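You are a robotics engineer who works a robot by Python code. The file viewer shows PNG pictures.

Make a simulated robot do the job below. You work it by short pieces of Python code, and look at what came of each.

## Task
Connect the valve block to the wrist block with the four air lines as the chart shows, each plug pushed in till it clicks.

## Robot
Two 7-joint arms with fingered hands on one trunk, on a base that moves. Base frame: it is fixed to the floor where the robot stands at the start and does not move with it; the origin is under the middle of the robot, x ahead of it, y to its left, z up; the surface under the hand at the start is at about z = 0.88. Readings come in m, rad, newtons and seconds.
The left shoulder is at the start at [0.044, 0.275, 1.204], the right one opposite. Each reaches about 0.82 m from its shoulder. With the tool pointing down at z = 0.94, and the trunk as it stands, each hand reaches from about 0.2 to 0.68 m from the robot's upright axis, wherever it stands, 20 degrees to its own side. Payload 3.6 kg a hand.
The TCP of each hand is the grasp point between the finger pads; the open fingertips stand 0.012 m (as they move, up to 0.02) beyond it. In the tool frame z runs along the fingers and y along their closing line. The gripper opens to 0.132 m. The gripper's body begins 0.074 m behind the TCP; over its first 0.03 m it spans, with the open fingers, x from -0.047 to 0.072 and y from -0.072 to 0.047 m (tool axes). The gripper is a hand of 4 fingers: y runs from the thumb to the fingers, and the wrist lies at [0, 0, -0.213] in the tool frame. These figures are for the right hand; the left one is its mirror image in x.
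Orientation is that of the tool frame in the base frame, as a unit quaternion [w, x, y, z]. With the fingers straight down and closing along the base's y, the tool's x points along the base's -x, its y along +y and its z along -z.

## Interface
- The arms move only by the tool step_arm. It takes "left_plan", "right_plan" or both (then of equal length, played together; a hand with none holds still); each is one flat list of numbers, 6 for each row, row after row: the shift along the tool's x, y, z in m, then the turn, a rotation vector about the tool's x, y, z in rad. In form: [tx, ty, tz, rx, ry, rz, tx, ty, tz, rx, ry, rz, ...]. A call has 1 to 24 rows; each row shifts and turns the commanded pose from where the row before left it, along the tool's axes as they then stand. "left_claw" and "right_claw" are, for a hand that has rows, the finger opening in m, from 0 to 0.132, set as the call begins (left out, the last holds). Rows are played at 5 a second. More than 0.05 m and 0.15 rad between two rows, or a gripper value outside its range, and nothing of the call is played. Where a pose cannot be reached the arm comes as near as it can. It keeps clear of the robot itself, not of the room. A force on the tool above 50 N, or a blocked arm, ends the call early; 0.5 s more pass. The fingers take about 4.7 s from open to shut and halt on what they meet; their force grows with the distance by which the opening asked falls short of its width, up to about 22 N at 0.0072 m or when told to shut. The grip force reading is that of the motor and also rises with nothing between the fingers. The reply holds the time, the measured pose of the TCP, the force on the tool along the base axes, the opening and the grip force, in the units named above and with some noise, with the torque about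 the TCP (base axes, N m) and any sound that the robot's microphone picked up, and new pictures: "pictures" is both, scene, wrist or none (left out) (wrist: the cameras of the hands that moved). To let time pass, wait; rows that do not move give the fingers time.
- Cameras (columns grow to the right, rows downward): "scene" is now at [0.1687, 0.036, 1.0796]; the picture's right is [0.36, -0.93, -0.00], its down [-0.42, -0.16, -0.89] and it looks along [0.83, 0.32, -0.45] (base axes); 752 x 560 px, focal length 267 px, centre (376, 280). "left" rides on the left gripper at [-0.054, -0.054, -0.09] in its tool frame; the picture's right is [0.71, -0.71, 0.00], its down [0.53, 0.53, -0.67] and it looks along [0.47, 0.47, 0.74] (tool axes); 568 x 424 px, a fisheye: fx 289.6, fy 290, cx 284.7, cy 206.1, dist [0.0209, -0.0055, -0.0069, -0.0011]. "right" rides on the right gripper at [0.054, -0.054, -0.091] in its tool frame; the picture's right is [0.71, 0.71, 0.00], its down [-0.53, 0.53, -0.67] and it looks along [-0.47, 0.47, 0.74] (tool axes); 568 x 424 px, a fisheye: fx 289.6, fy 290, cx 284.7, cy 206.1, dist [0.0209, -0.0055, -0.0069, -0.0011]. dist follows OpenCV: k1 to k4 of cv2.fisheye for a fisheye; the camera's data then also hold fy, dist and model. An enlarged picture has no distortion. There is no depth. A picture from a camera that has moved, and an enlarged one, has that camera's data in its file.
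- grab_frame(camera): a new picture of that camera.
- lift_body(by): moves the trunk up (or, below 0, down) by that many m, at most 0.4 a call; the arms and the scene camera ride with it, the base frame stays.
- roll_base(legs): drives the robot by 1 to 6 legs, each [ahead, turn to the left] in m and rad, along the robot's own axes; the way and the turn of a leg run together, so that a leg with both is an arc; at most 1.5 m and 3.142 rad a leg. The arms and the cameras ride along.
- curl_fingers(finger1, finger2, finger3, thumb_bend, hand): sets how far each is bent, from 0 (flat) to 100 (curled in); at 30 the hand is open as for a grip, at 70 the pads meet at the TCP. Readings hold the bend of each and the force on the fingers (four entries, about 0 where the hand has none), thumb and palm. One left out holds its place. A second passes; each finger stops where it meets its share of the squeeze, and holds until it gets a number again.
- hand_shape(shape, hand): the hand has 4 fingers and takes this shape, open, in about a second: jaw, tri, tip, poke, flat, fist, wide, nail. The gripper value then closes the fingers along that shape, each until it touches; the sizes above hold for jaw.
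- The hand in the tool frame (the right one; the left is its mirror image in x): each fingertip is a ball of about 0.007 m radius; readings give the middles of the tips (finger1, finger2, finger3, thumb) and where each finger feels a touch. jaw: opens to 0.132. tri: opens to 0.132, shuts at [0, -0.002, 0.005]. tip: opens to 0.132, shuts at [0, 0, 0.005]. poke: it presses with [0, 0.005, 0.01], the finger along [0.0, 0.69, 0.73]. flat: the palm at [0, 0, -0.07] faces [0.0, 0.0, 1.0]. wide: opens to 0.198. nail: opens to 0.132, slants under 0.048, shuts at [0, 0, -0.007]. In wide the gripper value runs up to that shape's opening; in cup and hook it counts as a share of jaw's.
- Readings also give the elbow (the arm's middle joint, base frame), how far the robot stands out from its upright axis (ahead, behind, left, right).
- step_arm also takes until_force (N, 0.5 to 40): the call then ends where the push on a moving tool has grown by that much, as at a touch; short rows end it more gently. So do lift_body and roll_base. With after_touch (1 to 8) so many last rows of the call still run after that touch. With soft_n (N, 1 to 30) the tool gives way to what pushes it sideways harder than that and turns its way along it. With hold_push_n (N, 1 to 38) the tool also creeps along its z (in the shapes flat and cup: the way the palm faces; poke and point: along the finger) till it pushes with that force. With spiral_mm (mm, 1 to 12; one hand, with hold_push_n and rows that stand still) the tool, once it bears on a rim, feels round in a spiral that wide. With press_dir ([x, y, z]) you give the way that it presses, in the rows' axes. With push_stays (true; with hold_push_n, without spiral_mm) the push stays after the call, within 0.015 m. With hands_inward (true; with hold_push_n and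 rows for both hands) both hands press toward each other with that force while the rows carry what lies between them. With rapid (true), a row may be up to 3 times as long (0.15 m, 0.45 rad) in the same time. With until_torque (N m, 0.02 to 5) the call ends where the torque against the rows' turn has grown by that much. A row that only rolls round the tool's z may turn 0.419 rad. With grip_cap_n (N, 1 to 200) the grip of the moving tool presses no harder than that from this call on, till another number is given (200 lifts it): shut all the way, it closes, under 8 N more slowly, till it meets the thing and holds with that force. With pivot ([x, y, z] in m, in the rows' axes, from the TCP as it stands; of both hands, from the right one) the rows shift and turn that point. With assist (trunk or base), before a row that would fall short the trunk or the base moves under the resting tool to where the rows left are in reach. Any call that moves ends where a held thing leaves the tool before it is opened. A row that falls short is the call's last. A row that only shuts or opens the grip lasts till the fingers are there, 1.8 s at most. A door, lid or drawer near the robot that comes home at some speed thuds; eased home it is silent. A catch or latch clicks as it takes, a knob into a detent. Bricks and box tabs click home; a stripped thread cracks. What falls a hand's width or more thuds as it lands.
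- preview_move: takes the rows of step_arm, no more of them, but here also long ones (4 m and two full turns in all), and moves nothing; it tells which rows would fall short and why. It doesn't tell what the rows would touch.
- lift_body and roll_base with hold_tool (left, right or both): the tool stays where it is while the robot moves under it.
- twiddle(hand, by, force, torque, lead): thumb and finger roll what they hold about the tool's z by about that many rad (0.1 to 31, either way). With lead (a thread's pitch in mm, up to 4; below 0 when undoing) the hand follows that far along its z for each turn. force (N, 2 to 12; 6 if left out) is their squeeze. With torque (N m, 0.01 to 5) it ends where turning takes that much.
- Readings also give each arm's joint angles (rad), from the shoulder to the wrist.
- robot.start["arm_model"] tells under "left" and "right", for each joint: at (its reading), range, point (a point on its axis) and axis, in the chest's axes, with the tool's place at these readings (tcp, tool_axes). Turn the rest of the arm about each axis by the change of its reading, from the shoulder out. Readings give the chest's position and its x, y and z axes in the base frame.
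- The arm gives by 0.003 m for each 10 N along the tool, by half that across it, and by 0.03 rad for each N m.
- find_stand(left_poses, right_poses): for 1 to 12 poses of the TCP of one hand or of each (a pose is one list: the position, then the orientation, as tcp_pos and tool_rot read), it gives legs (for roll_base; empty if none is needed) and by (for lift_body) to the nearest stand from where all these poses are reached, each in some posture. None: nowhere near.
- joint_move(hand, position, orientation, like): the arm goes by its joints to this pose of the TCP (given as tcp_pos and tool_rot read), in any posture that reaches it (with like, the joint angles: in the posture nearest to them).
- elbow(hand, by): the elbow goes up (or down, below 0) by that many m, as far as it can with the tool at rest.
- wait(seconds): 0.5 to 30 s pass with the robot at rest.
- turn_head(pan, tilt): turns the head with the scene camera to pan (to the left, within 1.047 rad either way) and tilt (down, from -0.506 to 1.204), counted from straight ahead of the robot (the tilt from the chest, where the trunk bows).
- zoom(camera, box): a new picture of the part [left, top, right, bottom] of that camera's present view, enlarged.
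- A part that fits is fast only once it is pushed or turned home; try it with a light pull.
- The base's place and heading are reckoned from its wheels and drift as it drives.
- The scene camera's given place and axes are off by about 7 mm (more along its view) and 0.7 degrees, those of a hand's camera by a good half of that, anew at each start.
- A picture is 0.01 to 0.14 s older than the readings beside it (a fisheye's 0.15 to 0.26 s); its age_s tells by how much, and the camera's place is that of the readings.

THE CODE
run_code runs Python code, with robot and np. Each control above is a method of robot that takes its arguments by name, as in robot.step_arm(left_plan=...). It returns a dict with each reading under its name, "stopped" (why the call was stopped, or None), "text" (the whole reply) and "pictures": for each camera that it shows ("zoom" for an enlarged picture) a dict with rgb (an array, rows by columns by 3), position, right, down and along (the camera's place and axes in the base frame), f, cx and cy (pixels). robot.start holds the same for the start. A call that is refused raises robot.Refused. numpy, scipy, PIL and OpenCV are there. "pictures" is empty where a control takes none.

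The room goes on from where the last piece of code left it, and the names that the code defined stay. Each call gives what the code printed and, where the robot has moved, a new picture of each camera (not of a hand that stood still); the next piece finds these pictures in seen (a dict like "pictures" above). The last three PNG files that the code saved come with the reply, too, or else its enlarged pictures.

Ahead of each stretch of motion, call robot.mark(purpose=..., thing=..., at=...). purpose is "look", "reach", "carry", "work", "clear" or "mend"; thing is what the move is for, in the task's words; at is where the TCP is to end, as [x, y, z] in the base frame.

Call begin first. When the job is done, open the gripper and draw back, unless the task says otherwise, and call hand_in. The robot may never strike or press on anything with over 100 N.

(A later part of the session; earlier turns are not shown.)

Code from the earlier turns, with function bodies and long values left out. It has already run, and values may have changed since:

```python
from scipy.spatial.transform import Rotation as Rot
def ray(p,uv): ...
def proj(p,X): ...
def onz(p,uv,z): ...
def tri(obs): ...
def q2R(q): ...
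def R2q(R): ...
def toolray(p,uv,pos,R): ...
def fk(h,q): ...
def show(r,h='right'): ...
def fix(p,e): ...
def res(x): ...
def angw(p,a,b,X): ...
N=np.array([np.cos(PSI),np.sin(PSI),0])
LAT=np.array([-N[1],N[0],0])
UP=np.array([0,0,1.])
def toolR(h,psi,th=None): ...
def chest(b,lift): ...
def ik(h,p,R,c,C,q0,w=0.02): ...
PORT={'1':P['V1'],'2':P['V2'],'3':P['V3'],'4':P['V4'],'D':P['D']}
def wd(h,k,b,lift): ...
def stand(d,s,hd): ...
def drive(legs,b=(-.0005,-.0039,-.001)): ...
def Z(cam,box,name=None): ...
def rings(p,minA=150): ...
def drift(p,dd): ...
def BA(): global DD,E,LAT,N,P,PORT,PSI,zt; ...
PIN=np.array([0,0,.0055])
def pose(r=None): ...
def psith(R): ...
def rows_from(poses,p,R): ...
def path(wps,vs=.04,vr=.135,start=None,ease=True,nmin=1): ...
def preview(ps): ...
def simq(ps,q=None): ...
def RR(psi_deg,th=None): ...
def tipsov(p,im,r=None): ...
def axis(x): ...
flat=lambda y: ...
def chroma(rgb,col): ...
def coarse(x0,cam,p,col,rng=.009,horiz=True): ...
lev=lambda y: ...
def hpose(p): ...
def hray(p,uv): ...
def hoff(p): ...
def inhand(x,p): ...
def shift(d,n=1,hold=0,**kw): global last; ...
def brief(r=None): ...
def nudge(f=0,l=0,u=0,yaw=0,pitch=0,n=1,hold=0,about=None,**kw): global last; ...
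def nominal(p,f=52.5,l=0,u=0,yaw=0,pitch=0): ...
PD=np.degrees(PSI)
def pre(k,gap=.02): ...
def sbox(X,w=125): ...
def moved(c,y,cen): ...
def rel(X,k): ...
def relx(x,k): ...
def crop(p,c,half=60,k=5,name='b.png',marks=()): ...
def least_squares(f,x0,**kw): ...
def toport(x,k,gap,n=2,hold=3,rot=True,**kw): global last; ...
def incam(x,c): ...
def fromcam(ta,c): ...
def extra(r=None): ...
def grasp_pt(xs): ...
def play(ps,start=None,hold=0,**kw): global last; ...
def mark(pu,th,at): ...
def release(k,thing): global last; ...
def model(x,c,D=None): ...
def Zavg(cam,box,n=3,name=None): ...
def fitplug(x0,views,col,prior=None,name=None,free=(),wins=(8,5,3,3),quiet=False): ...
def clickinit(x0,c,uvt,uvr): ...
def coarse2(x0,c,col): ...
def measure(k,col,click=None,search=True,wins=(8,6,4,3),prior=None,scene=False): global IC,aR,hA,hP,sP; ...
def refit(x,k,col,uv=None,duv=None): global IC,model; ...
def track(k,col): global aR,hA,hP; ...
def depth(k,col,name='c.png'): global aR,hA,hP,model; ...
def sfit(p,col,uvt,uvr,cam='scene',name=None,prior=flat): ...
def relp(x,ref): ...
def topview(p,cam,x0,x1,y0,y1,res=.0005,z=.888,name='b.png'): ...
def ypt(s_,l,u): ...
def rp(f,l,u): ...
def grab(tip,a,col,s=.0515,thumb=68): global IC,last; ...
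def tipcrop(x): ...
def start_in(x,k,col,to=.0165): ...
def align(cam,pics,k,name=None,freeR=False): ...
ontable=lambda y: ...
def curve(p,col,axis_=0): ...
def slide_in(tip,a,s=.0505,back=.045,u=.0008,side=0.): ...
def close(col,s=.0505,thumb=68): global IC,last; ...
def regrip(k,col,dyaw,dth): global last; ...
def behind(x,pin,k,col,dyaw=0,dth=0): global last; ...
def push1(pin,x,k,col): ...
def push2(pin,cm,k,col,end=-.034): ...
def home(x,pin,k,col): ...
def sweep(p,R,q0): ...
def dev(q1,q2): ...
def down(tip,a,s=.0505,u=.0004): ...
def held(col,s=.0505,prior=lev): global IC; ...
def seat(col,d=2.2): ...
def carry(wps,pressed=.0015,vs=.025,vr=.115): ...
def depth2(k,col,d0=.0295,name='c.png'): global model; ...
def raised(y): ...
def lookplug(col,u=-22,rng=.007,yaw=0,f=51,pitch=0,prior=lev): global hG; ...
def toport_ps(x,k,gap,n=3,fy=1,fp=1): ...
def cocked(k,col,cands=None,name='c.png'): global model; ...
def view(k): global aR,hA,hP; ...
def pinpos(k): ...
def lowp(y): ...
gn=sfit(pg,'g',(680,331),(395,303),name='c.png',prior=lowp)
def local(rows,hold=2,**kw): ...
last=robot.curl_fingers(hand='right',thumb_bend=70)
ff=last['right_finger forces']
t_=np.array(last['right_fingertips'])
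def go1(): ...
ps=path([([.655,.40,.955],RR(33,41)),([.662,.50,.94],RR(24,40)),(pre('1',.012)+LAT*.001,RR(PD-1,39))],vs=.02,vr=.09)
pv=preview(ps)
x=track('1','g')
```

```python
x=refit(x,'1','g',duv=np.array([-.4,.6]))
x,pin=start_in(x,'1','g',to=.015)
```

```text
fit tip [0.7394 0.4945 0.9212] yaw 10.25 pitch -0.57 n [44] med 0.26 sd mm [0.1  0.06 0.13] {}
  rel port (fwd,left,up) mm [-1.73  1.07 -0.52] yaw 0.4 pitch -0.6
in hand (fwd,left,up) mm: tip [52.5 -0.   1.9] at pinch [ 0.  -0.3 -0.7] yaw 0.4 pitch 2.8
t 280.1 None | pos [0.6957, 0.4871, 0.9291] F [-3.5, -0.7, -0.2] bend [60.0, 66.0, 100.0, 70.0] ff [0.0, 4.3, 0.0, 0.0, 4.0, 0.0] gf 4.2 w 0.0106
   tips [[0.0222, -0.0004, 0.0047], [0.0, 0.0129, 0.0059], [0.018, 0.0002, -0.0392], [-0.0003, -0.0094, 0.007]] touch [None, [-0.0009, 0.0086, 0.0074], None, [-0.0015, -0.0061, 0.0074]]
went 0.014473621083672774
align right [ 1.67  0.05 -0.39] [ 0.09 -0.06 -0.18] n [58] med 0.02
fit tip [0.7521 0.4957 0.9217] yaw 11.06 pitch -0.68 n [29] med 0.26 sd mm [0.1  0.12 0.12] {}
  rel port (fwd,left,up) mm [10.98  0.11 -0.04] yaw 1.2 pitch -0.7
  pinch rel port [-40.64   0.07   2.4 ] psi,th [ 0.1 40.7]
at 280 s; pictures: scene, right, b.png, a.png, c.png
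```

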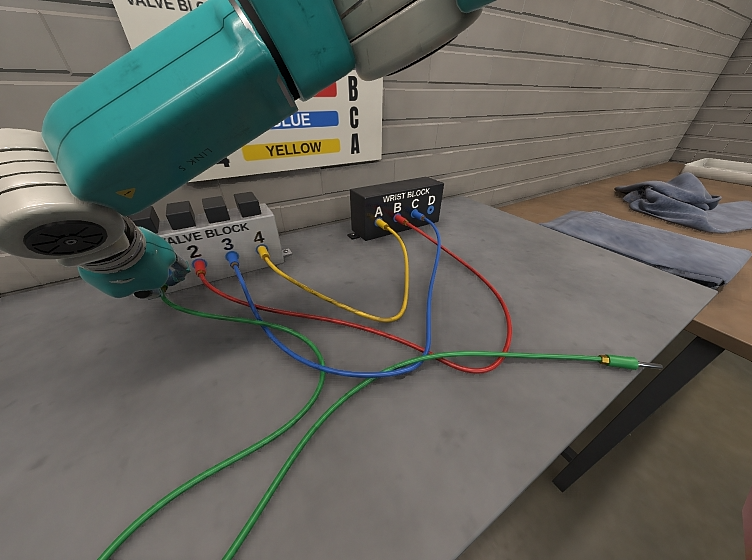

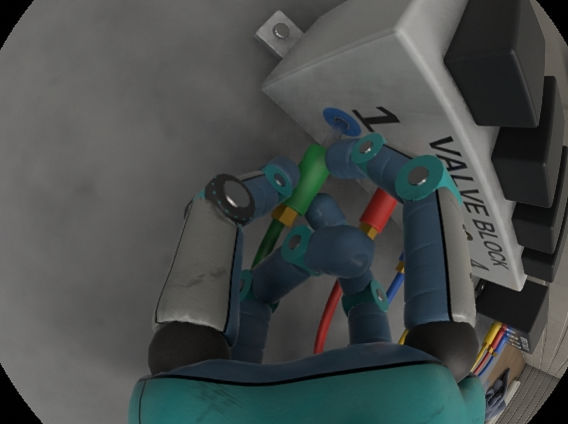

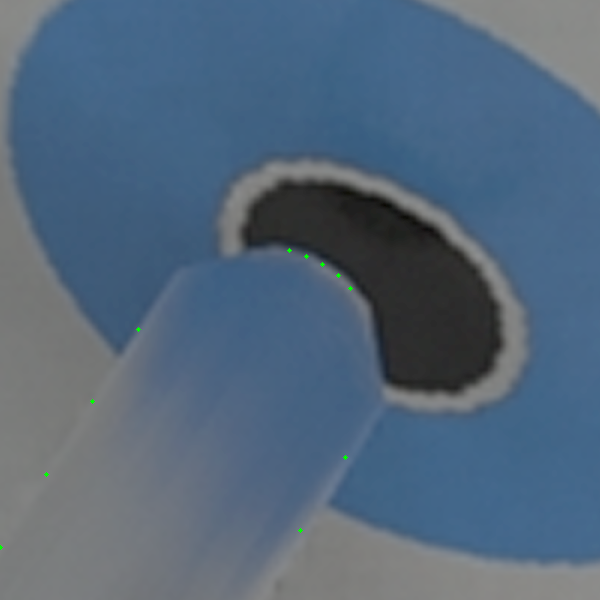

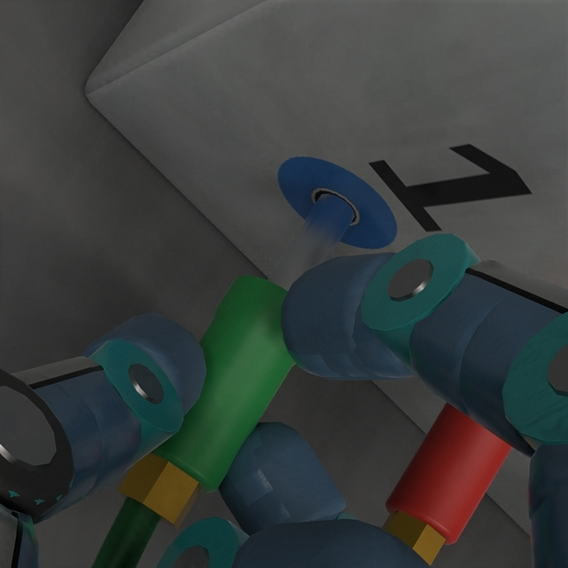

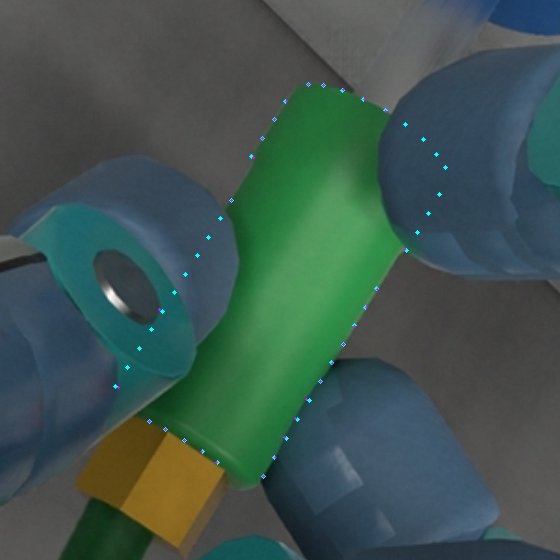

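```python
def regrip2(k,col,dyaw,dth):
    global last
    last=robot.curl_fingers(hand='right',finger1=57,finger2=62,thumb_bend=62);brief()
    view(k);x=cocked(k,col);pin=pinpos(k)
    if (x[:3]-PORT[k])@N<.005:print('NOT IN');return x,pin,False
    tgt=x[:3]-axis(x)*.078-UP*.0018;p,R=pose();c=p+R@PIN;ps=[]
    for s_,v_ in[(.5,.2),(1,1)]:
        Q=(Rot.from_rotvec(UP*np.radians(dyaw)*s_)*Rot.from_rotvec(-LAT*np.radians(dth)*min(1,s_*1.4))).as_matrix();d=tgt-pin
        ps.append((c+(d-UP*d[2])*s_+UP*d[2]*v_+Q@(p-c),Q@R))
    play(ps,hold=1,grip_cap_n=200)
    view(k);x=cocked(k,col);pin=pinpos(k);off=x[:3]-axis(x)*.078-pin;print('hose rel pinch',(np.array([off@N,off@LAT,off[2]])*1e3).round(1))
    if off[2]<-.0015 or abs(off@LAT)>.004 or off@N<-.004:return x,pin,False
    last=robot.curl_fingers(hand='right',finger2=71,thumb_bend=70);last=robot.wait(seconds=.5);brief()
    view(k);x=cocked(k,col);pin=pinpos(k);return x,pin,True
x,pin,ok=regrip2('1','g',-1,3.3);print(ok)
```

```text
t 281.4 None | pos [0.6981, 0.4861, 0.9284] F [-0.74, 0.06, 0.08] bend [56.0, 62.0, 100.0, 63.0] ff [0.0, 0.0, 0.1, 0.0, 0.0, 0.1] gf 0.1 w 0.0217
   tips [[0.0306, -0.0009, 0.0064], [0.0002, 0.02, 0.0056], [0.018, 0.0002, -0.0392], [0.0003, -0.0214, 0.0056]] touch None
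align right [ 3.15 -0.15  0.46] [ 0.09 -0.08 -0.15] n [49] med 0.01
fit tip [0.7523 0.4956 0.9221] yaw 11.38 pitch 2.14 n [44] med 0.24 sd mm [0.07 0.12 0.18] {}
  rel port (fwd,left,up) mm [11.11  0.03  0.4 ] yaw 1.5 pitch 2.1
  pinch rel port [-37.85   0.13   1.64] psi,th [-0.1 40.9]
align right [6.09 0.37 0.53] [ 0.09 -0.07 -0.14] n [57] med 0.03
fit tip [0.7519 0.4955 0.9221] yaw 11.01 pitch 1.66 n [37] med 0.02 sd mm [0.14 0.11 0.14] {}
  rel port (fwd,left,up) mm [10.76 -0.03  0.39] yaw 1.2 pitch 1.7
  pinch rel port [-63.52  -1.89  -2.17] psi,th [-0.8 43.9]
hose rel pinch [-3.7  0.3  0.3]
t 283.6 None | pos [0.6685, 0.4797, 0.9213] F [-0.59, -0.47, 0.16] bend [56.0, 68.0, 100.0, 70.0] ff [0.1, 0.0, 0.0, 0.1, 0.1, 0.0] gf 0.1 w 0.016
   tips [[0.0306, -0.0009, 0.0064], [0.0001, 0.0085, 0.0058], [0.018, 0.0002, -0.0392], [0.0006, -0.0081, 0.0062]] touch None
align right [ 2.58 -0.7  -1.14] [ 0.13 -0.1  -0.28] n [78] med 0.02
fit tip [0.7521 0.4955 0.9221] yaw 10.34 pitch 1.95 n [37] med 0.18 sd mm [0.17 0.1  0.13] {}
  rel port (fwd,left,up) mm [10.95 -0.06  0.35] yaw 0.5 pitch 1.9
  pinch rel port [-67.36  -2.03  -3.89] psi,th [-0.9 43.9]
True
at 284 s; pictures: scene, right, a.png, c.png
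```

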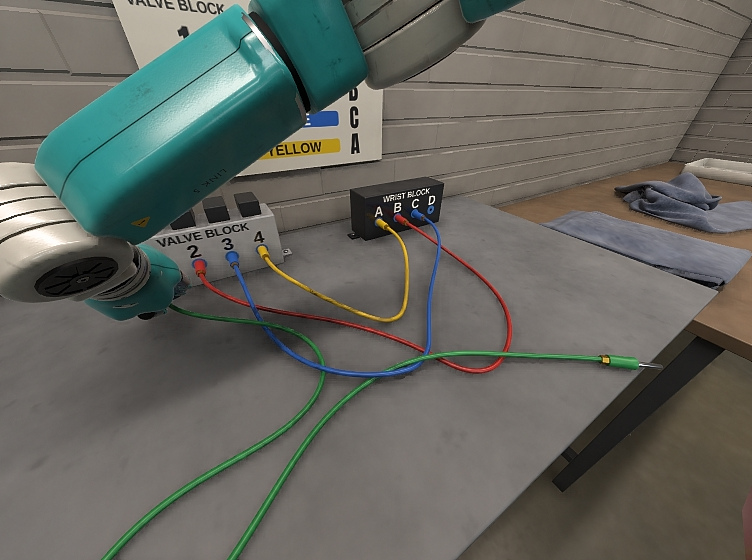

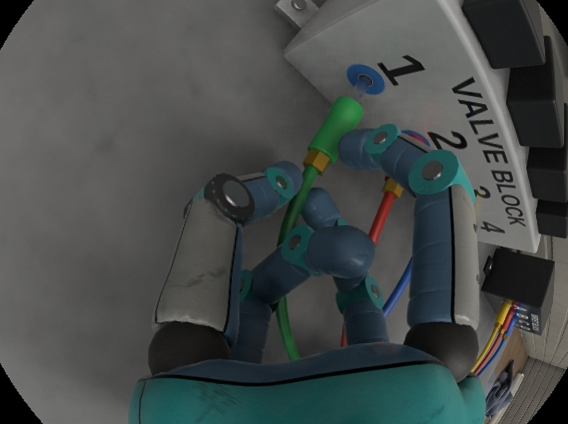

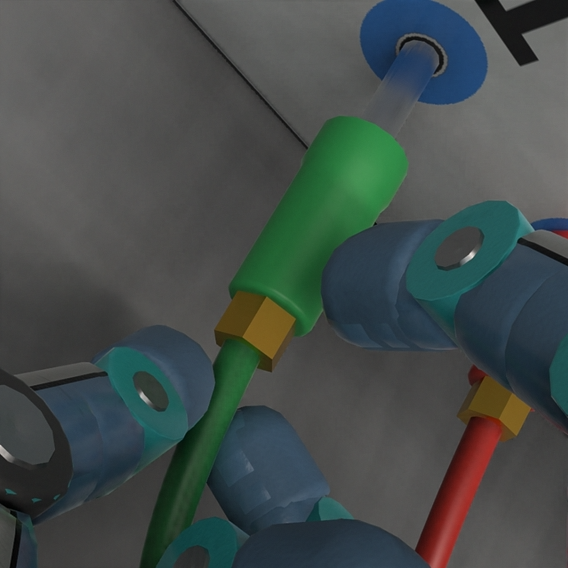

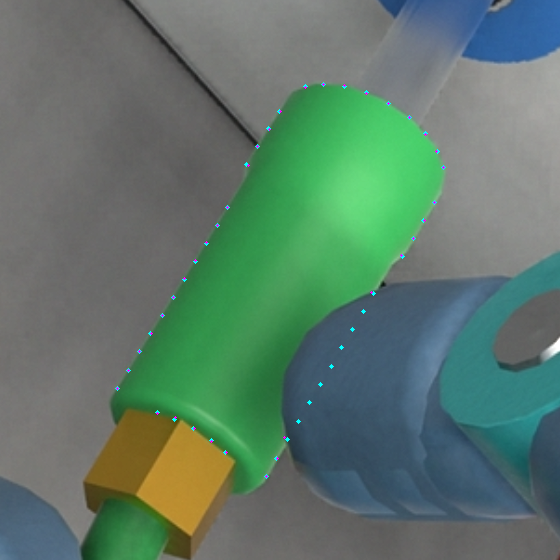

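```python
def home(x,pin,k,col):
    x2,pin2,cm=push1(pin,x,k,col)
    if (x2[:3]-pin2)@N>.0685 and not last['stopped']:return push2(pin2,cm,k,col,end=-.0325)
    print('CHECK',cm);return x2,pin2
x,pin=home(x,pin,'1','g')
```

```text
t 285.3 None | pos [0.6804, 0.483, 0.9231] F [-8.6, -2.6, -0.2] bend [56.0, 68.0, 100.0, 70.0] ff [0.0, 0.0, 0.0, 0.1, 0.0, 0.0] gf 0.0 w 0.0159
   tips [[0.0306, -0.0009, 0.0064], [0.0001, 0.0085, 0.0058], [0.018, 0.0002, -0.0392], [0.0004, -0.0068, 0.0064]] touch None
align right [ 1.72 -0.85 -0.08] [ 0.06 -0.1  -0.17] n [64] med 0.03
fit tip [0.7593 0.4966 0.9219] yaw 8.81 pitch 0.33 n [36] med 0.22 sd mm [0.11 0.1  0.12] {}
  rel port (fwd,left,up) mm [18.21 -0.24  0.14] yaw -1.0 pitch 0.3
  pinch rel port [-54.89   0.21  -2.83] psi,th [-0.6 43.7]
   >> heard: snap
t 287.4 None | pos [0.6949, 0.4855, 0.9232] F [-15.14, -5.54, -1.26] bend [56.0, 69.0, 100.0, 70.0] ff [0.0, 2.7, 0.0, 0.0, 2.5, 0.1] gf 3.0 w 0.0159
   tips [[0.0306, -0.0009, 0.0064], [0.0008, 0.0085, 0.0054], [0.018, 0.0002, -0.0392], [0.0001, -0.0086, 0.0059]] touch [None, [0.0035, 0.0062, 0.0087], None, [0.0034, -0.0053, 0.009]]
   >> heard: snap
align right [ 2.72 -0.68 -0.41] [ 0.1  -0.09 -0.16] n [36] med 0.01
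fit tip [0.7701 0.4982 0.9218] yaw 8.80 pitch 0.10 n [35] med 0.24 sd mm [0.08 0.12 0.15] {}
  rel port (fwd,left,up) mm [29.09 -0.49  0.11] yaw -1.0 pitch 0.1
  pinch rel port [-41.36   0.3   -2.94] psi,th [-0.6 43.4]
at 287 s; pictures: scene, right, a.png, c.png
```

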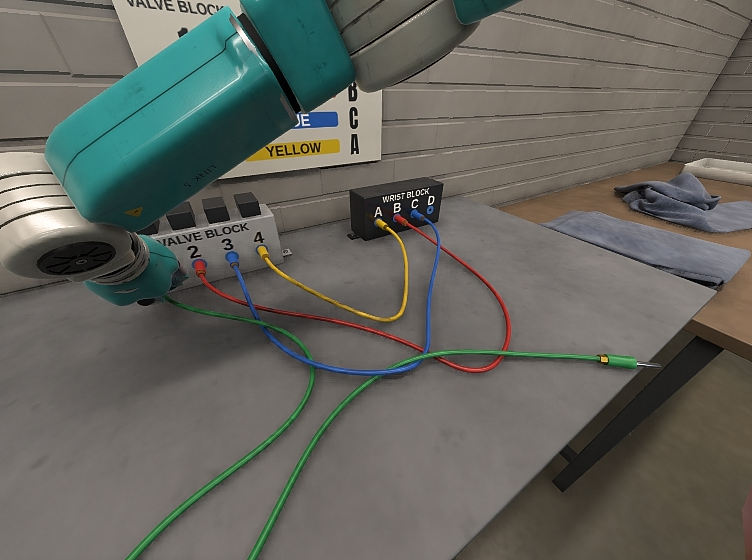

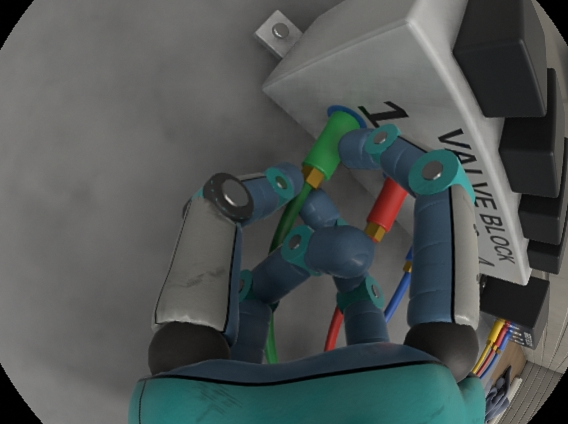

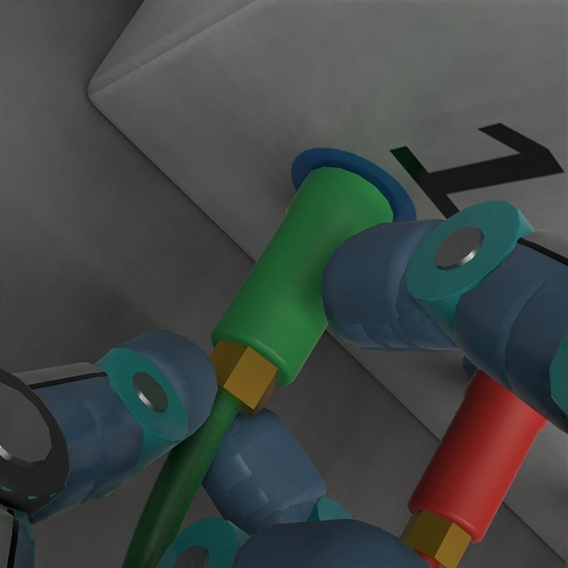

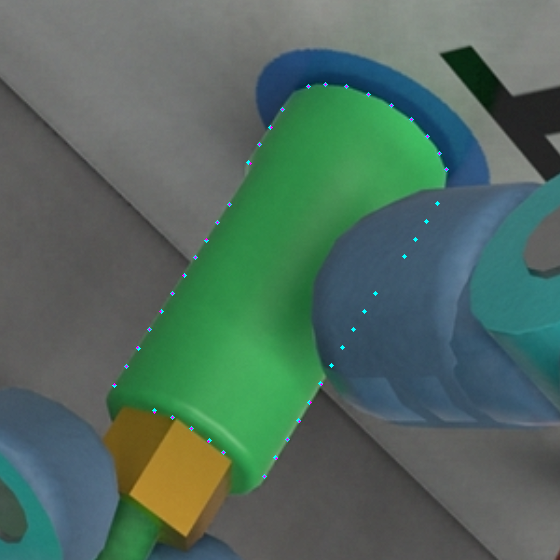

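```python
shift(N*.002-LAT*.0005,1,hold=2);brief();x,pin=depth('1','g')
pg=Z('scene',[545,305,685,409],'a.png')
gn=fitplug(coarse(gn,'scene',pg,'g',.006),[('scene',pg)],'g',lowp,name='b.png',wins=(14,8,5,3))
gp=gn[:3]-axis(gn)*.052;gp[2]=.889;psi=np.degrees(gn[3]);print(gp,psi)
ps=path([(PORT['1']-N*.08+UP*.05,RR(PD-3,42)),([.56,.20,.98],RR(-50,38)),(gp+[.025,.02,.05],RR(psi+10,42)),(gp+UP*.02,RR(psi+1))])
print(len(ps),preview(ps));q1=simq(ps)
```

```text
t 288.1 None | pos [0.6951, 0.486, 0.9234] F [-17.67, -6.56, -0.23] bend [56.0, 69.0, 100.0, 70.0] ff [0.0, 3.5, 0.0, 0.0, 3.5, 0.0] gf 3.6 w 0.0155
   tips [[0.0306, -0.0009, 0.0064], [0.0008, 0.0085, 0.0054], [0.018, 0.0002, -0.0392], [0.0002, -0.0068, 0.0061]] touch [None, [0.0031, 0.0058, 0.0076], None, [0.0033, -0.0046, 0.0087]]
align right [ 0.29 -0.78 -0.43] [ 0.09 -0.08 -0.17] n [36] med 0.03
fit tip [0.7711 0.4982 0.9218] yaw 8.46 pitch 0.11 n [35] med 0.11 sd mm [0.08 0.12 0.16] {}
  rel port (fwd,left,up) mm [30.13 -0.68  0.05] yaw -1.4 pitch 0.1
  pinch rel port [-40.48   0.35  -3.05] psi,th [-0.6 43.3]
fit tip [ 0.3538 -0.0855  0.8897] yaw -121.39 pitch 0.43 n [69] med 0.20 sd mm [0.08 0.32 0.22] {}
[ 0.3809 -0.0411  0.889 ] -121.3894454275712
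20 every row is in reach
right fingertips at the last pose, as now bent (base frame): [[0.377, -0.058, 0.926], [0.381, -0.035, 0.905], [0.397, -0.023, 0.951], [0.394, -0.043, 0.906]]
0 [ 1.39  0.23 -1.71  1.18 -2.43  1.14  0.24] e 0.000 0.000 m 0.43 [0.52 0.21 1.23]
3 [ 1.44  0.36 -1.65  1.58 -2.34  1.51  0.54] e 0.000 0.000 m 0.49 [0.54 0.17 1.25]
6 [ 1.43  0.54 -1.69  1.85 -2.19  1.71  0.95] e 0.000 0.000 m 0.30 [0.55 0.12 1.27]
9 [ 1.48  0.74 -1.82  2.06 -1.97  1.71  1.35] e 0.000 0.000 m 0.30 [0.56 0.07 1.3 ]
12 [ 1.48  0.91 -1.94  2.23 -1.84  1.65  1.7 ] e 0.000 0.000 m 0.28 [0.55 0.01 1.31]
15 [ 1.39  1.1  -2.02  2.31 -1.79  1.58  1.97] e 0.000 0.000 m 0.20 [ 0.53 -0.05  1.31]
18 [ 1.23  1.24 -2.09  2.28 -1.78  1.45  2.14] e 0.000 0.000 m 0.24 [ 0.5  -0.1   1.29]
19 [ 1.19  1.23 -2.1   2.24 -1.78  1.41  2.16] e 0.000 0.000 m 0.28 [ 0.5  -0.1   1.28]
at 288 s; pictures: scene, c.png, a.png, b.png
```

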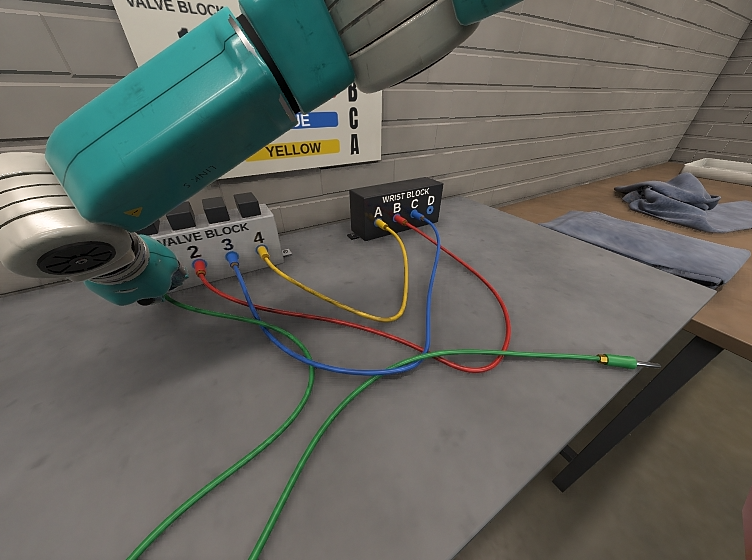

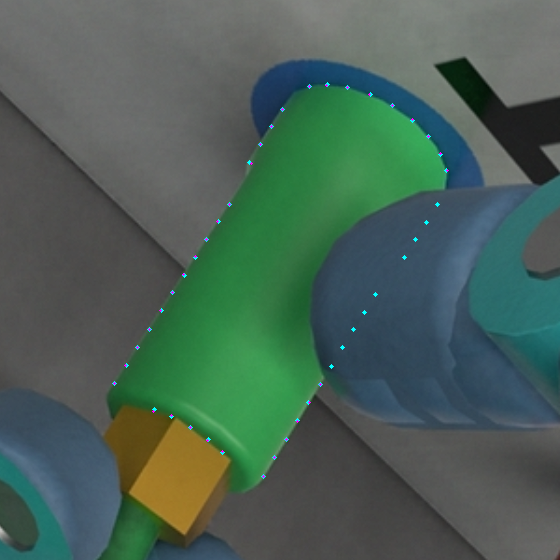

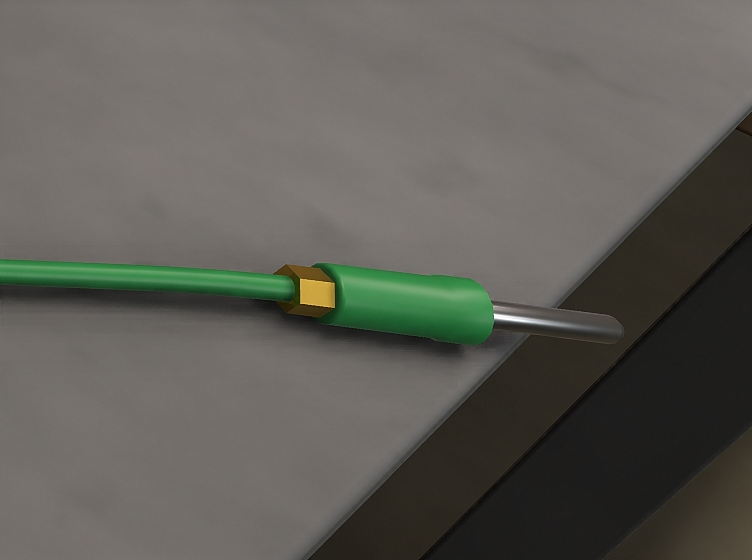

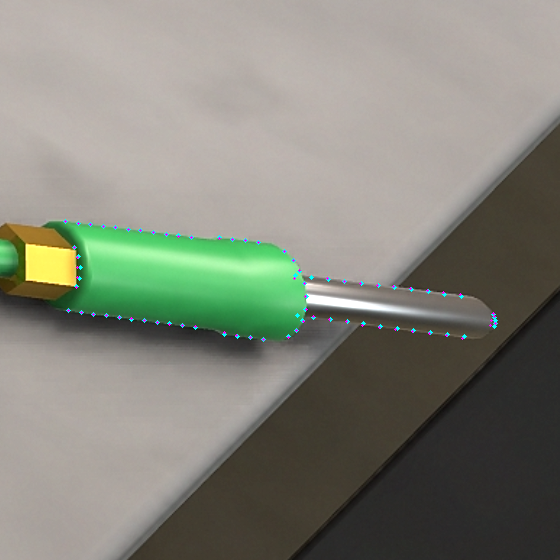

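```python
mark('clear','green air line plug in valve port 1',PORT['1']-N*.052)
shift(-N*.016,1);last=robot.curl_fingers(hand='right',finger1=60,finger2=63,thumb_bend=63);brief()
mark('reach','green air line, second plug',gp)
ps=path([(PORT['1']-N*.08+UP*.05,RR(PD-3,42)),([.56,.20,.98],RR(-50,38)),(gp+[.025,.02,.05],RR(psi+10,42)),(gp+UP*.02,RR(psi+1))])
pv=preview(ps);print(len(ps),pv)
if pv.startswith('every'):
    play(ps,hold=3,grip_cap_n=9);brief();print(last['right_joint angles'],last['right_elbow'])
    x,tip,a=lookplug('g',u=-20,f=52)
```

```text
t 289.6 None | pos [0.6902, 0.4825, 0.9246] F [0.08, -0.04, -0.42] bend [60.0, 63.0, 100.0, 64.0] ff [0.0, 0.1, 0.0, 0.0, 0.1, 0.0] gf 0.0 w 0.0141
   tips [[0.0229, 0.0002, 0.0047], [0.0001, 0.0186, 0.0063], [0.018, 0.0002, -0.0392], [0.0, -0.018, 0.0065]] touch None
20 every row is in reach
right fingertips at the last pose, as now bent (base frame): [[0.37, -0.053, 0.924], [0.363, -0.031, 0.907], [0.388, -0.024, 0.952], [0.394, -0.049, 0.907]]
t 294.3 None | pos [0.3806, -0.0381, 0.9111] F [0.01, 0.02, -0.18] bend [60.0, 63.0, 100.0, 64.0] ff [0.1, 0.1, 0.0, 0.1, 0.1, 0.0] gf 0.1 w 0.0141
   tips [[0.0229, 0.0002, 0.0047], [0.0001, 0.0186, 0.0063], [0.018, 0.0002, -0.0392], [0.0, -0.018, 0.0065]] touch None
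[1.028, 1.286, -1.909, 2.264, -1.82, 1.529, 2.162] [0.4844, -0.123, 1.2574]
fit tip [ 0.3523 -0.0854  0.8872] yaw -124.20 pitch 0.53 n [59] med 0.21 sd mm [0.15 0.08 0.24] {}
in hand (fwd,left,up) mm: tip [ 52.1   0.9 -18.2] at pinch [  0.    4.1 -18.7] yaw -3.6 pitch 0.5
at 294 s; pictures: scene, right, a.png, c.png
```

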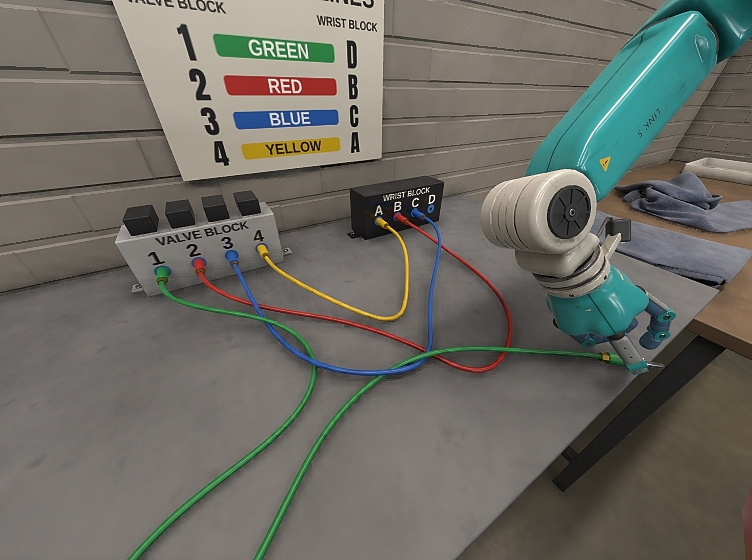

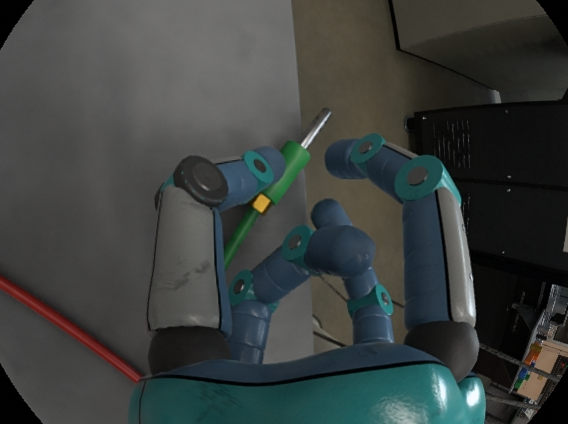

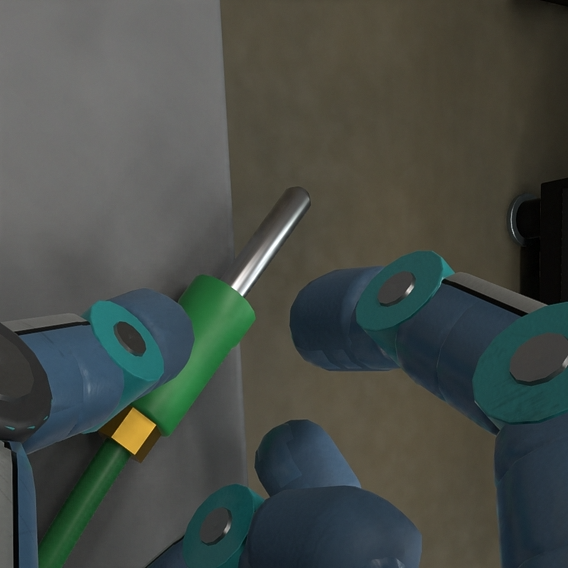

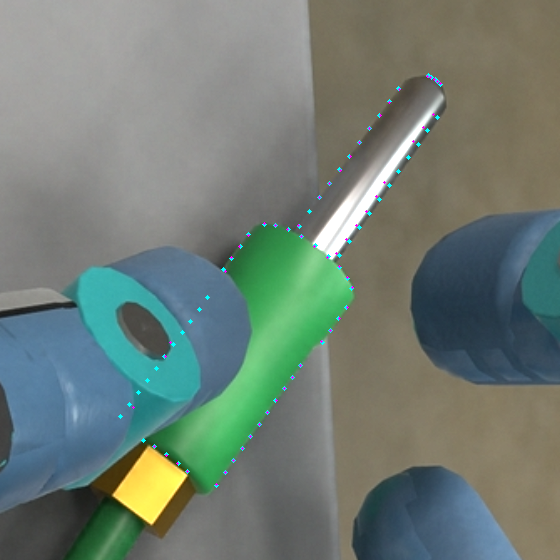

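```python
if down(tip,a,s=.0525,u=.0004):
    last=robot.curl_fingers(hand='right',finger2=74,thumb_bend=69);last=robot.wait(seconds=.7);brief();held('g')
WD=[([.395,-.042,.908],RR(-115,43)),([.46,-.06,.922],RR(-88,42)),([.56,-.08,.928],RR(-45,41)),([.67,-.08,.928],RR(-8,40)),(pre('D',.012)+UP*.001,RR(PD+1,39))]
ps=path(WD,vs=.022,vr=.1);print(len(ps),preview(ps));simq(ps)
```

```text
t 295.6 None | pos [0.3856, -0.0382, 0.894] F [0.61, -0.04, 0.04] bend [60.0, 63.0, 100.0, 64.0] ff [0.1, 0.0, 0.1, 0.0, 0.0, 0.1] gf 0.0 w 0.0141
   tips [[0.0229, 0.0002, 0.0047], [0.0001, 0.0186, 0.0063], [0.018, 0.0002, -0.0392], [0.0, -0.018, 0.0065]] touch None
t 297.6 None | pos [0.3856, -0.0383, 0.8942] F [0.03, 0.03, 0.67] bend [60.0, 64.0, 100.0, 69.0] ff [0.0, 3.5, 0.0, 0.0, 3.1, 0.0] gf 3.1 w 0.0094
   tips [[0.0229, 0.0002, 0.0047], [-0.0001, 0.0153, 0.0074], [0.018, 0.0002, -0.0392], [0.0002, -0.0079, 0.0051]] touch [None, [-0.0014, 0.0106, 0.0071], None, [-0.0016, -0.0023, 0.0058]]
fit tip [ 0.3549 -0.0876  0.889 ] yaw -118.84 pitch 0.41 n [47] med 0.25 sd mm [0.11 0.05 0.15] {}
in hand (fwd,left,up) mm: tip [54.1  2.3 -1. ] at pinch [-0.  -2.7 -1.4] yaw 5.3 pitch 0.4
27 every row is in reach
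right fingertips at the last pose, as now bent (base frame): [[0.788, -0.056, 0.936], [0.774, -0.074, 0.92], [0.757, -0.063, 0.967], [0.769, -0.052, 0.921]]
0 [ 1.01  1.27 -1.9   2.2  -1.81  1.51  2.13] e 0.000 0.000 m 0.31 [ 0.49 -0.12  1.25]
3 [ 1.09  1.28 -1.95  2.29 -1.96  1.59  1.98] e 0.000 0.000 m 0.22 [ 0.49 -0.12  1.27]
6 [ 1.16  1.31 -2.02  2.31 -2.14  1.6   1.75] e 0.000 0.000 m 0.20 [ 0.49 -0.12  1.28]
9 [ 1.21  1.36 -2.12  2.33 -2.37  1.56  1.53] e 0.000 0.000 m 0.18 [ 0.48 -0.13  1.3 ]
12 [ 1.25  1.44 -2.19  2.33 -2.61  1.45  1.29] e 0.000 0.000 m 0.18 [ 0.47 -0.15  1.31]
15 [ 1.24  1.54 -2.19  2.28 -2.81  1.26  1.02] e 0.000 0.000 m 0.05 [ 0.45 -0.16  1.32]
18 [ 0.51  1.66 -1.31  2.18 -2.86  1.04  0.51] e 0.000 0.006 m 0.00 [ 0.39 -0.21  1.3 ]
21 [ 0.35  1.64 -1.07  1.97 -2.81  0.69  0.15] e 0.000 0.000 m 0.06 [ 0.38 -0.21  1.29]
24 [ 0.48  1.55 -1.11  1.71 -2.51  0.46 -0.34] e 0.000 0.000 m 0.35 [ 0.4  -0.2   1.27]
26 [ 0.64  1.49 -1.24  1.56 -2.27  0.36 -0.62] e 0.000 0.000 m 0.59 [ 0.42 -0.18  1.26]
at 298 s; pictures: scene, right, a.png, c.png
```

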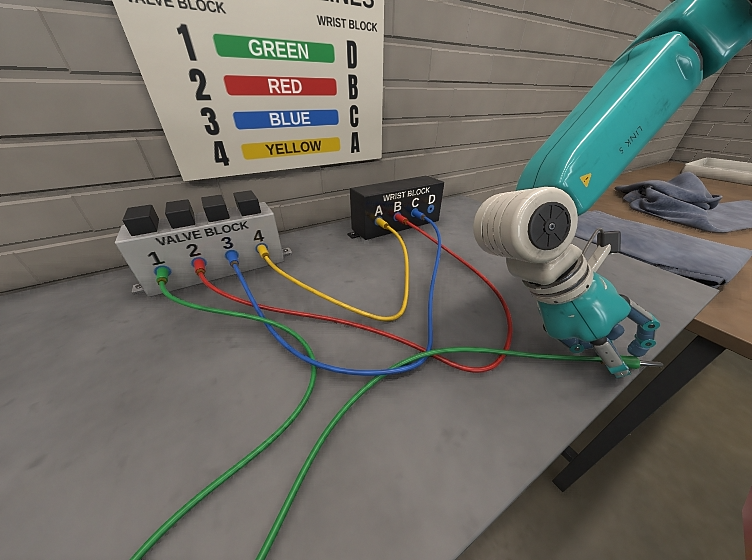

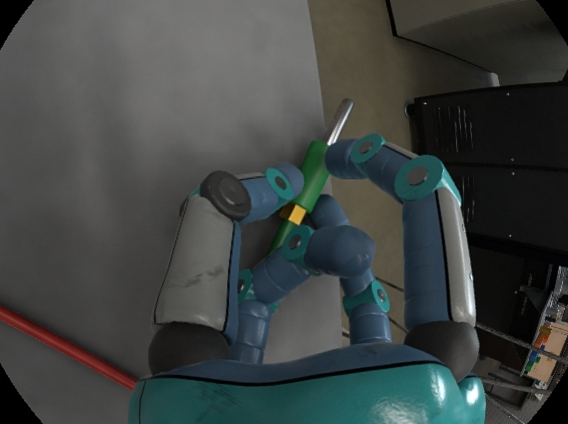

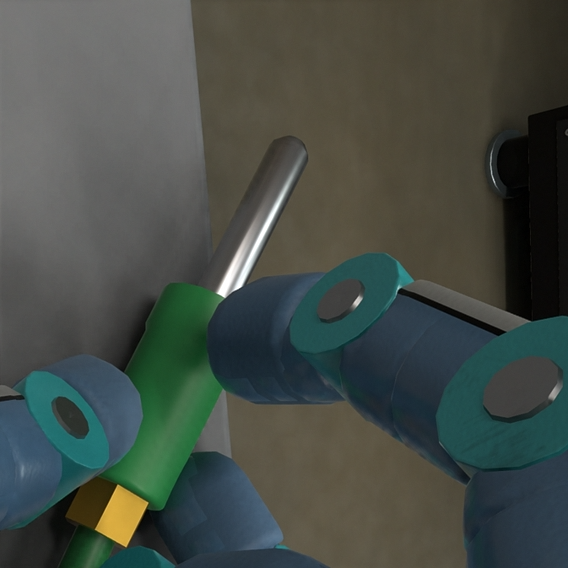

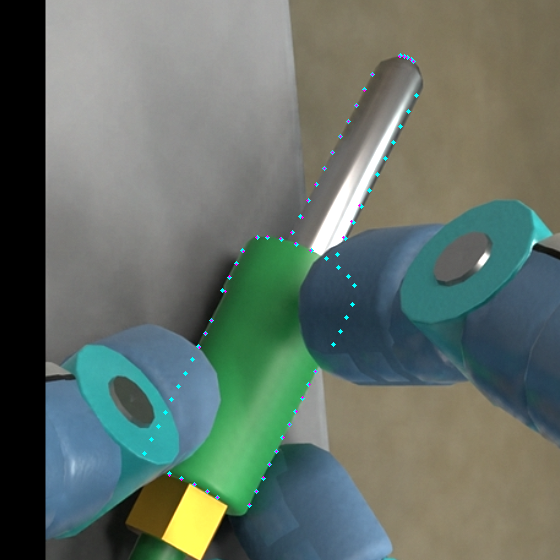

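```python
seat('g',d=1.4)
WD=[([.40,-.04,.905],RR(-117,43)),([.48,-.05,.918],RR(-90,42)),([.59,-.06,.925],RR(-52,41)),([.70,-.07,.926],RR(-15,40)),(pre('D',.014)+UP*.001,RR(PD+1,40))]
ps=path(WD,vs=.022,vr=.1);print(len(ps),preview(ps));simq(ps)
```

```text
t 298.4 None | pos [0.3855, -0.0384, 0.8936] F [0.11, 0.1, 3.26] bend [60.0, 64.0, 100.0, 68.0] ff [0.1, 4.3, 0.1, 0.0, 4.0, 0.0] gf 4.4 w 0.0094
   tips [[0.0229, 0.0002, 0.0047], [0.0006, 0.0152, 0.006], [0.018, 0.0002, -0.0392], [0.0002, -0.0079, 0.0051]] touch [None, [-0.0015, 0.0109, 0.0073], None, [-0.001, -0.0028, 0.0064]]
fit tip [ 0.3544 -0.0861  0.8894] yaw -118.74 pitch 0.45 n [47] med 0.23 sd mm [0.11 0.06 0.14] {}
in hand (fwd,left,up) mm: tip [54.   2.6 -0.4] at pinch [ 0.  -2.4 -0.6] yaw 5.3 pitch 0.2
25 every row is in reach
right fingertips at the last pose, as now bent (base frame): [[0.785, -0.058, 0.935], [0.771, -0.076, 0.92], [0.754, -0.064, 0.966], [0.766, -0.053, 0.921]]
0 [ 1.02  1.27 -1.9   2.2  -1.81  1.51  2.12] e 0.000 0.000 m 0.32 [ 0.49 -0.12  1.25]
3 [ 1.11  1.27 -1.93  2.23 -1.94  1.58  1.92] e 0.000 0.000 m 0.28 [ 0.49 -0.12  1.27]
6 [ 1.18  1.28 -1.99  2.22 -2.11  1.59  1.68] e 0.000 0.000 m 0.29 [ 0.5  -0.11  1.28]
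9 [ 1.24  1.32 -2.06  2.22 -2.3   1.53  1.43] e 0.000 0.000 m 0.29 [ 0.49 -0.12  1.3 ]
12 [ 1.29  1.38 -2.13  2.19 -2.51  1.38  1.18] e 0.000 0.000 m 0.33 [ 0.48 -0.13  1.31]
15 [ 1.32  1.45 -2.18  2.11 -2.69  1.15  0.92] e 0.000 0.000 m 0.18 [ 0.47 -0.14  1.32]
18 [ 1.28  1.52 -2.14  1.97 -2.82  0.85  0.66] e 0.000 0.000 m 0.04 [ 0.45 -0.16  1.33]
21 [ 1.12  1.55 -1.93  1.78 -2.85  0.53  0.35] e 0.000 0.001 m 0.01 [ 0.44 -0.17  1.32]
24 [ 1.    1.51 -1.75  1.57 -2.65  0.25 -0.09] e 0.000 0.000 m 0.22 [ 0.45 -0.17  1.3 ]
at 298 s; pictures: scene, a.png, c.png
```

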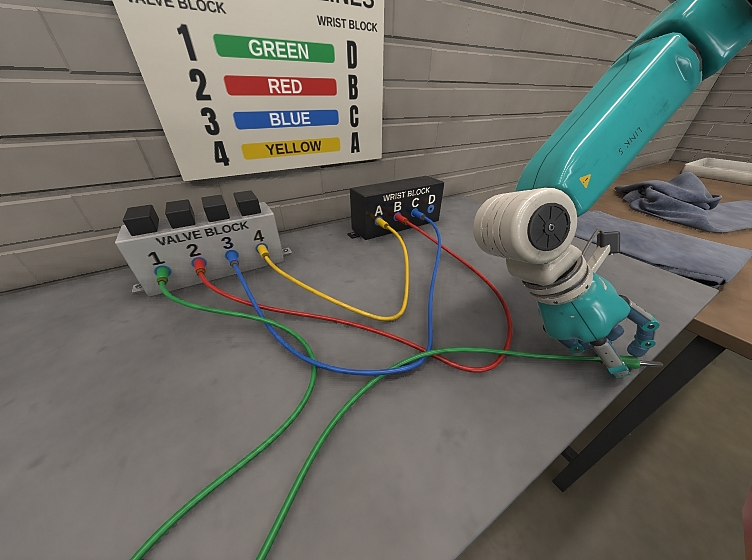

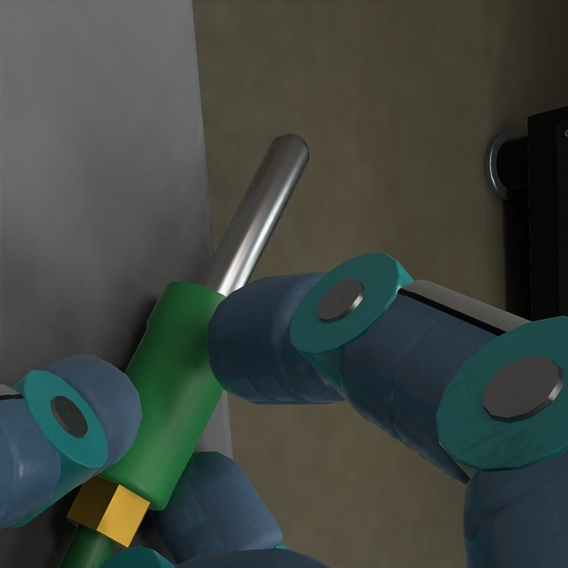

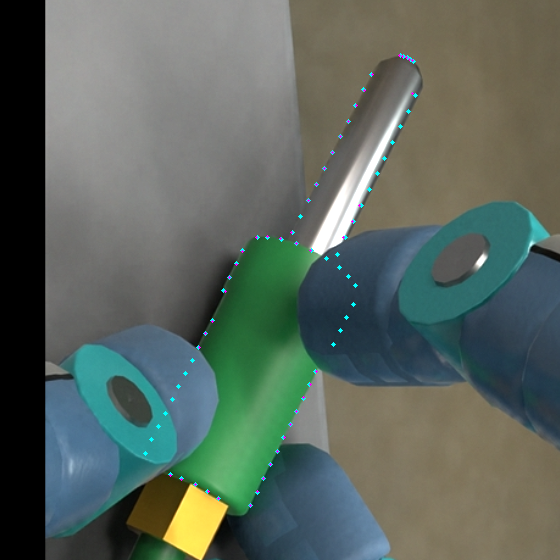

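```python
mark('carry','green air line plug to wrist port D',pre('D',.014))
WD=[([.40,-.04,.905],RR(-117,43)),([.48,-.055,.918],RR(-90,42)),([.59,-.075,.925],RR(-53,41)),([.705,-.088,.926],RR(-17,40)),(pre('D',.014)+UP*.001,RR(PD+1,40))]
p_,R_=pose();p_=p_-UP*.0008;ps=[(p_+UP*.004,R_)]+path(WD,vs=.02,vr=.095,start=(p_+UP*.004,R_))
pv=preview(ps);print(len(ps),pv);simq(ps)
if pv.startswith('every'):
    play(ps,start=(p_,R_),hold=3);brief();print(last['right_joint angles'],last['right_elbow'])
    if not last['stopped']:x=measure('D','g');tipcrop(x)
```

```text
27 every row is in reach
right fingertips at the last pose, as now bent (base frame): [[0.785, -0.058, 0.935], [0.771, -0.076, 0.92], [0.754, -0.064, 0.966], [0.767, -0.053, 0.921]]
0 [ 1.    1.27 -1.9   2.18 -1.79  1.49  2.14] e 0.000 0.000 m 0.33 [ 0.48 -0.12  1.25]
3 [ 1.08  1.27 -1.92  2.23 -1.89  1.56  2.  ] e 0.000 0.000 m 0.28 [ 0.49 -0.12  1.26]
6 [ 1.15  1.29 -1.97  2.23 -2.04  1.59  1.77] e 0.000 0.000 m 0.28 [ 0.49 -0.12  1.28]
9 [ 1.21  1.32 -2.04  2.22 -2.23  1.55  1.53] e 0.000 0.000 m 0.29 [ 0.49 -0.12  1.29]
12 [ 1.26  1.39 -2.11  2.2  -2.43  1.44  1.28] e 0.000 0.000 m 0.31 [ 0.48 -0.13  1.31]
15 [ 1.3   1.45 -2.17  2.13 -2.61  1.24  1.03] e 0.000 0.000 m 0.25 [ 0.47 -0.14  1.32]
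18 [ 1.3   1.52 -2.17  2.   -2.75  0.96  0.77] e 0.000 0.000 m 0.11 [ 0.45 -0.16  1.33]
21 [ 1.21  1.56 -2.05  1.84 -2.83  0.66  0.51] e 0.000 0.001 m 0.03 [ 0.44 -0.17  1.32]
24 [ 1.02  1.54 -1.8   1.67 -2.77  0.38  0.15] e 0.000 0.001 m 0.09 [ 0.44 -0.17  1.3 ]
26 [ 0.98  1.51 -1.73  1.57 -2.63  0.25 -0.12] e 0.000 0.000 m 0.23 [ 0.45 -0.17  1.29]
   >> stopped in row 3 (right hand): the held thing left the tool; the commanded pose is now the measured one
STOP stopped in row 3 (right hand): the held thing left the tool; the commanded pose is now the measured one
t 302.7 stopped in row 3 (right hand): the held thing left the tool; the commanded pose is now the measured one | pos [0.6386, -0.0824, 0.9305] F [0.4, 0.5, 0.8] bend [60.0, 70.0, 100.0, 70.0] ff [0.0, 0.0, 0.0, 0.0, 0.0, 0.0] gf 0.0 w 0.0093
   tips [[0.0229, 0.0002, 0.0047], [-0.0008, 0.0092, 0.0038], [0.018, 0.0002, -0.0392], [0.0005, -0.0088, 0.006]] touch None
[1.264, 1.508, -2.124, 2.075, -2.698, 1.11, 0.878] [0.4595, -0.1529, 1.3258]
at 303 s; pictures: scene, right
```

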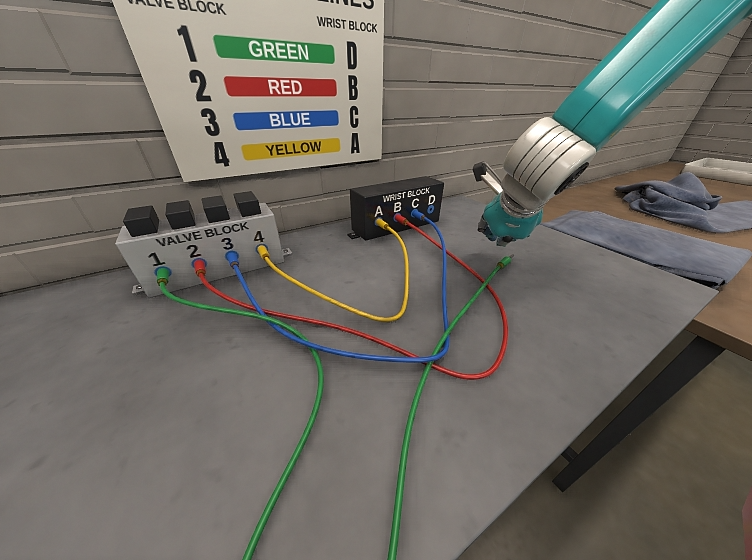

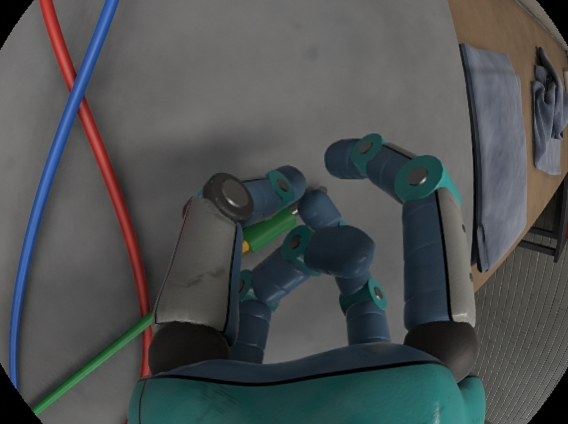

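```python
pg=Z('scene',[465,230,545,290],'a.png')
mark('look','green air line loop',pose()[0])
last=robot.turn_head(pan=-.72,tilt=1.0);q=last['pictures']['scene']
topview(q,'scene',.2,.85,-.2,.7,.001,.886,'b.png')
```

```text
at 304 s; pictures: scene, a.png, b.png
```

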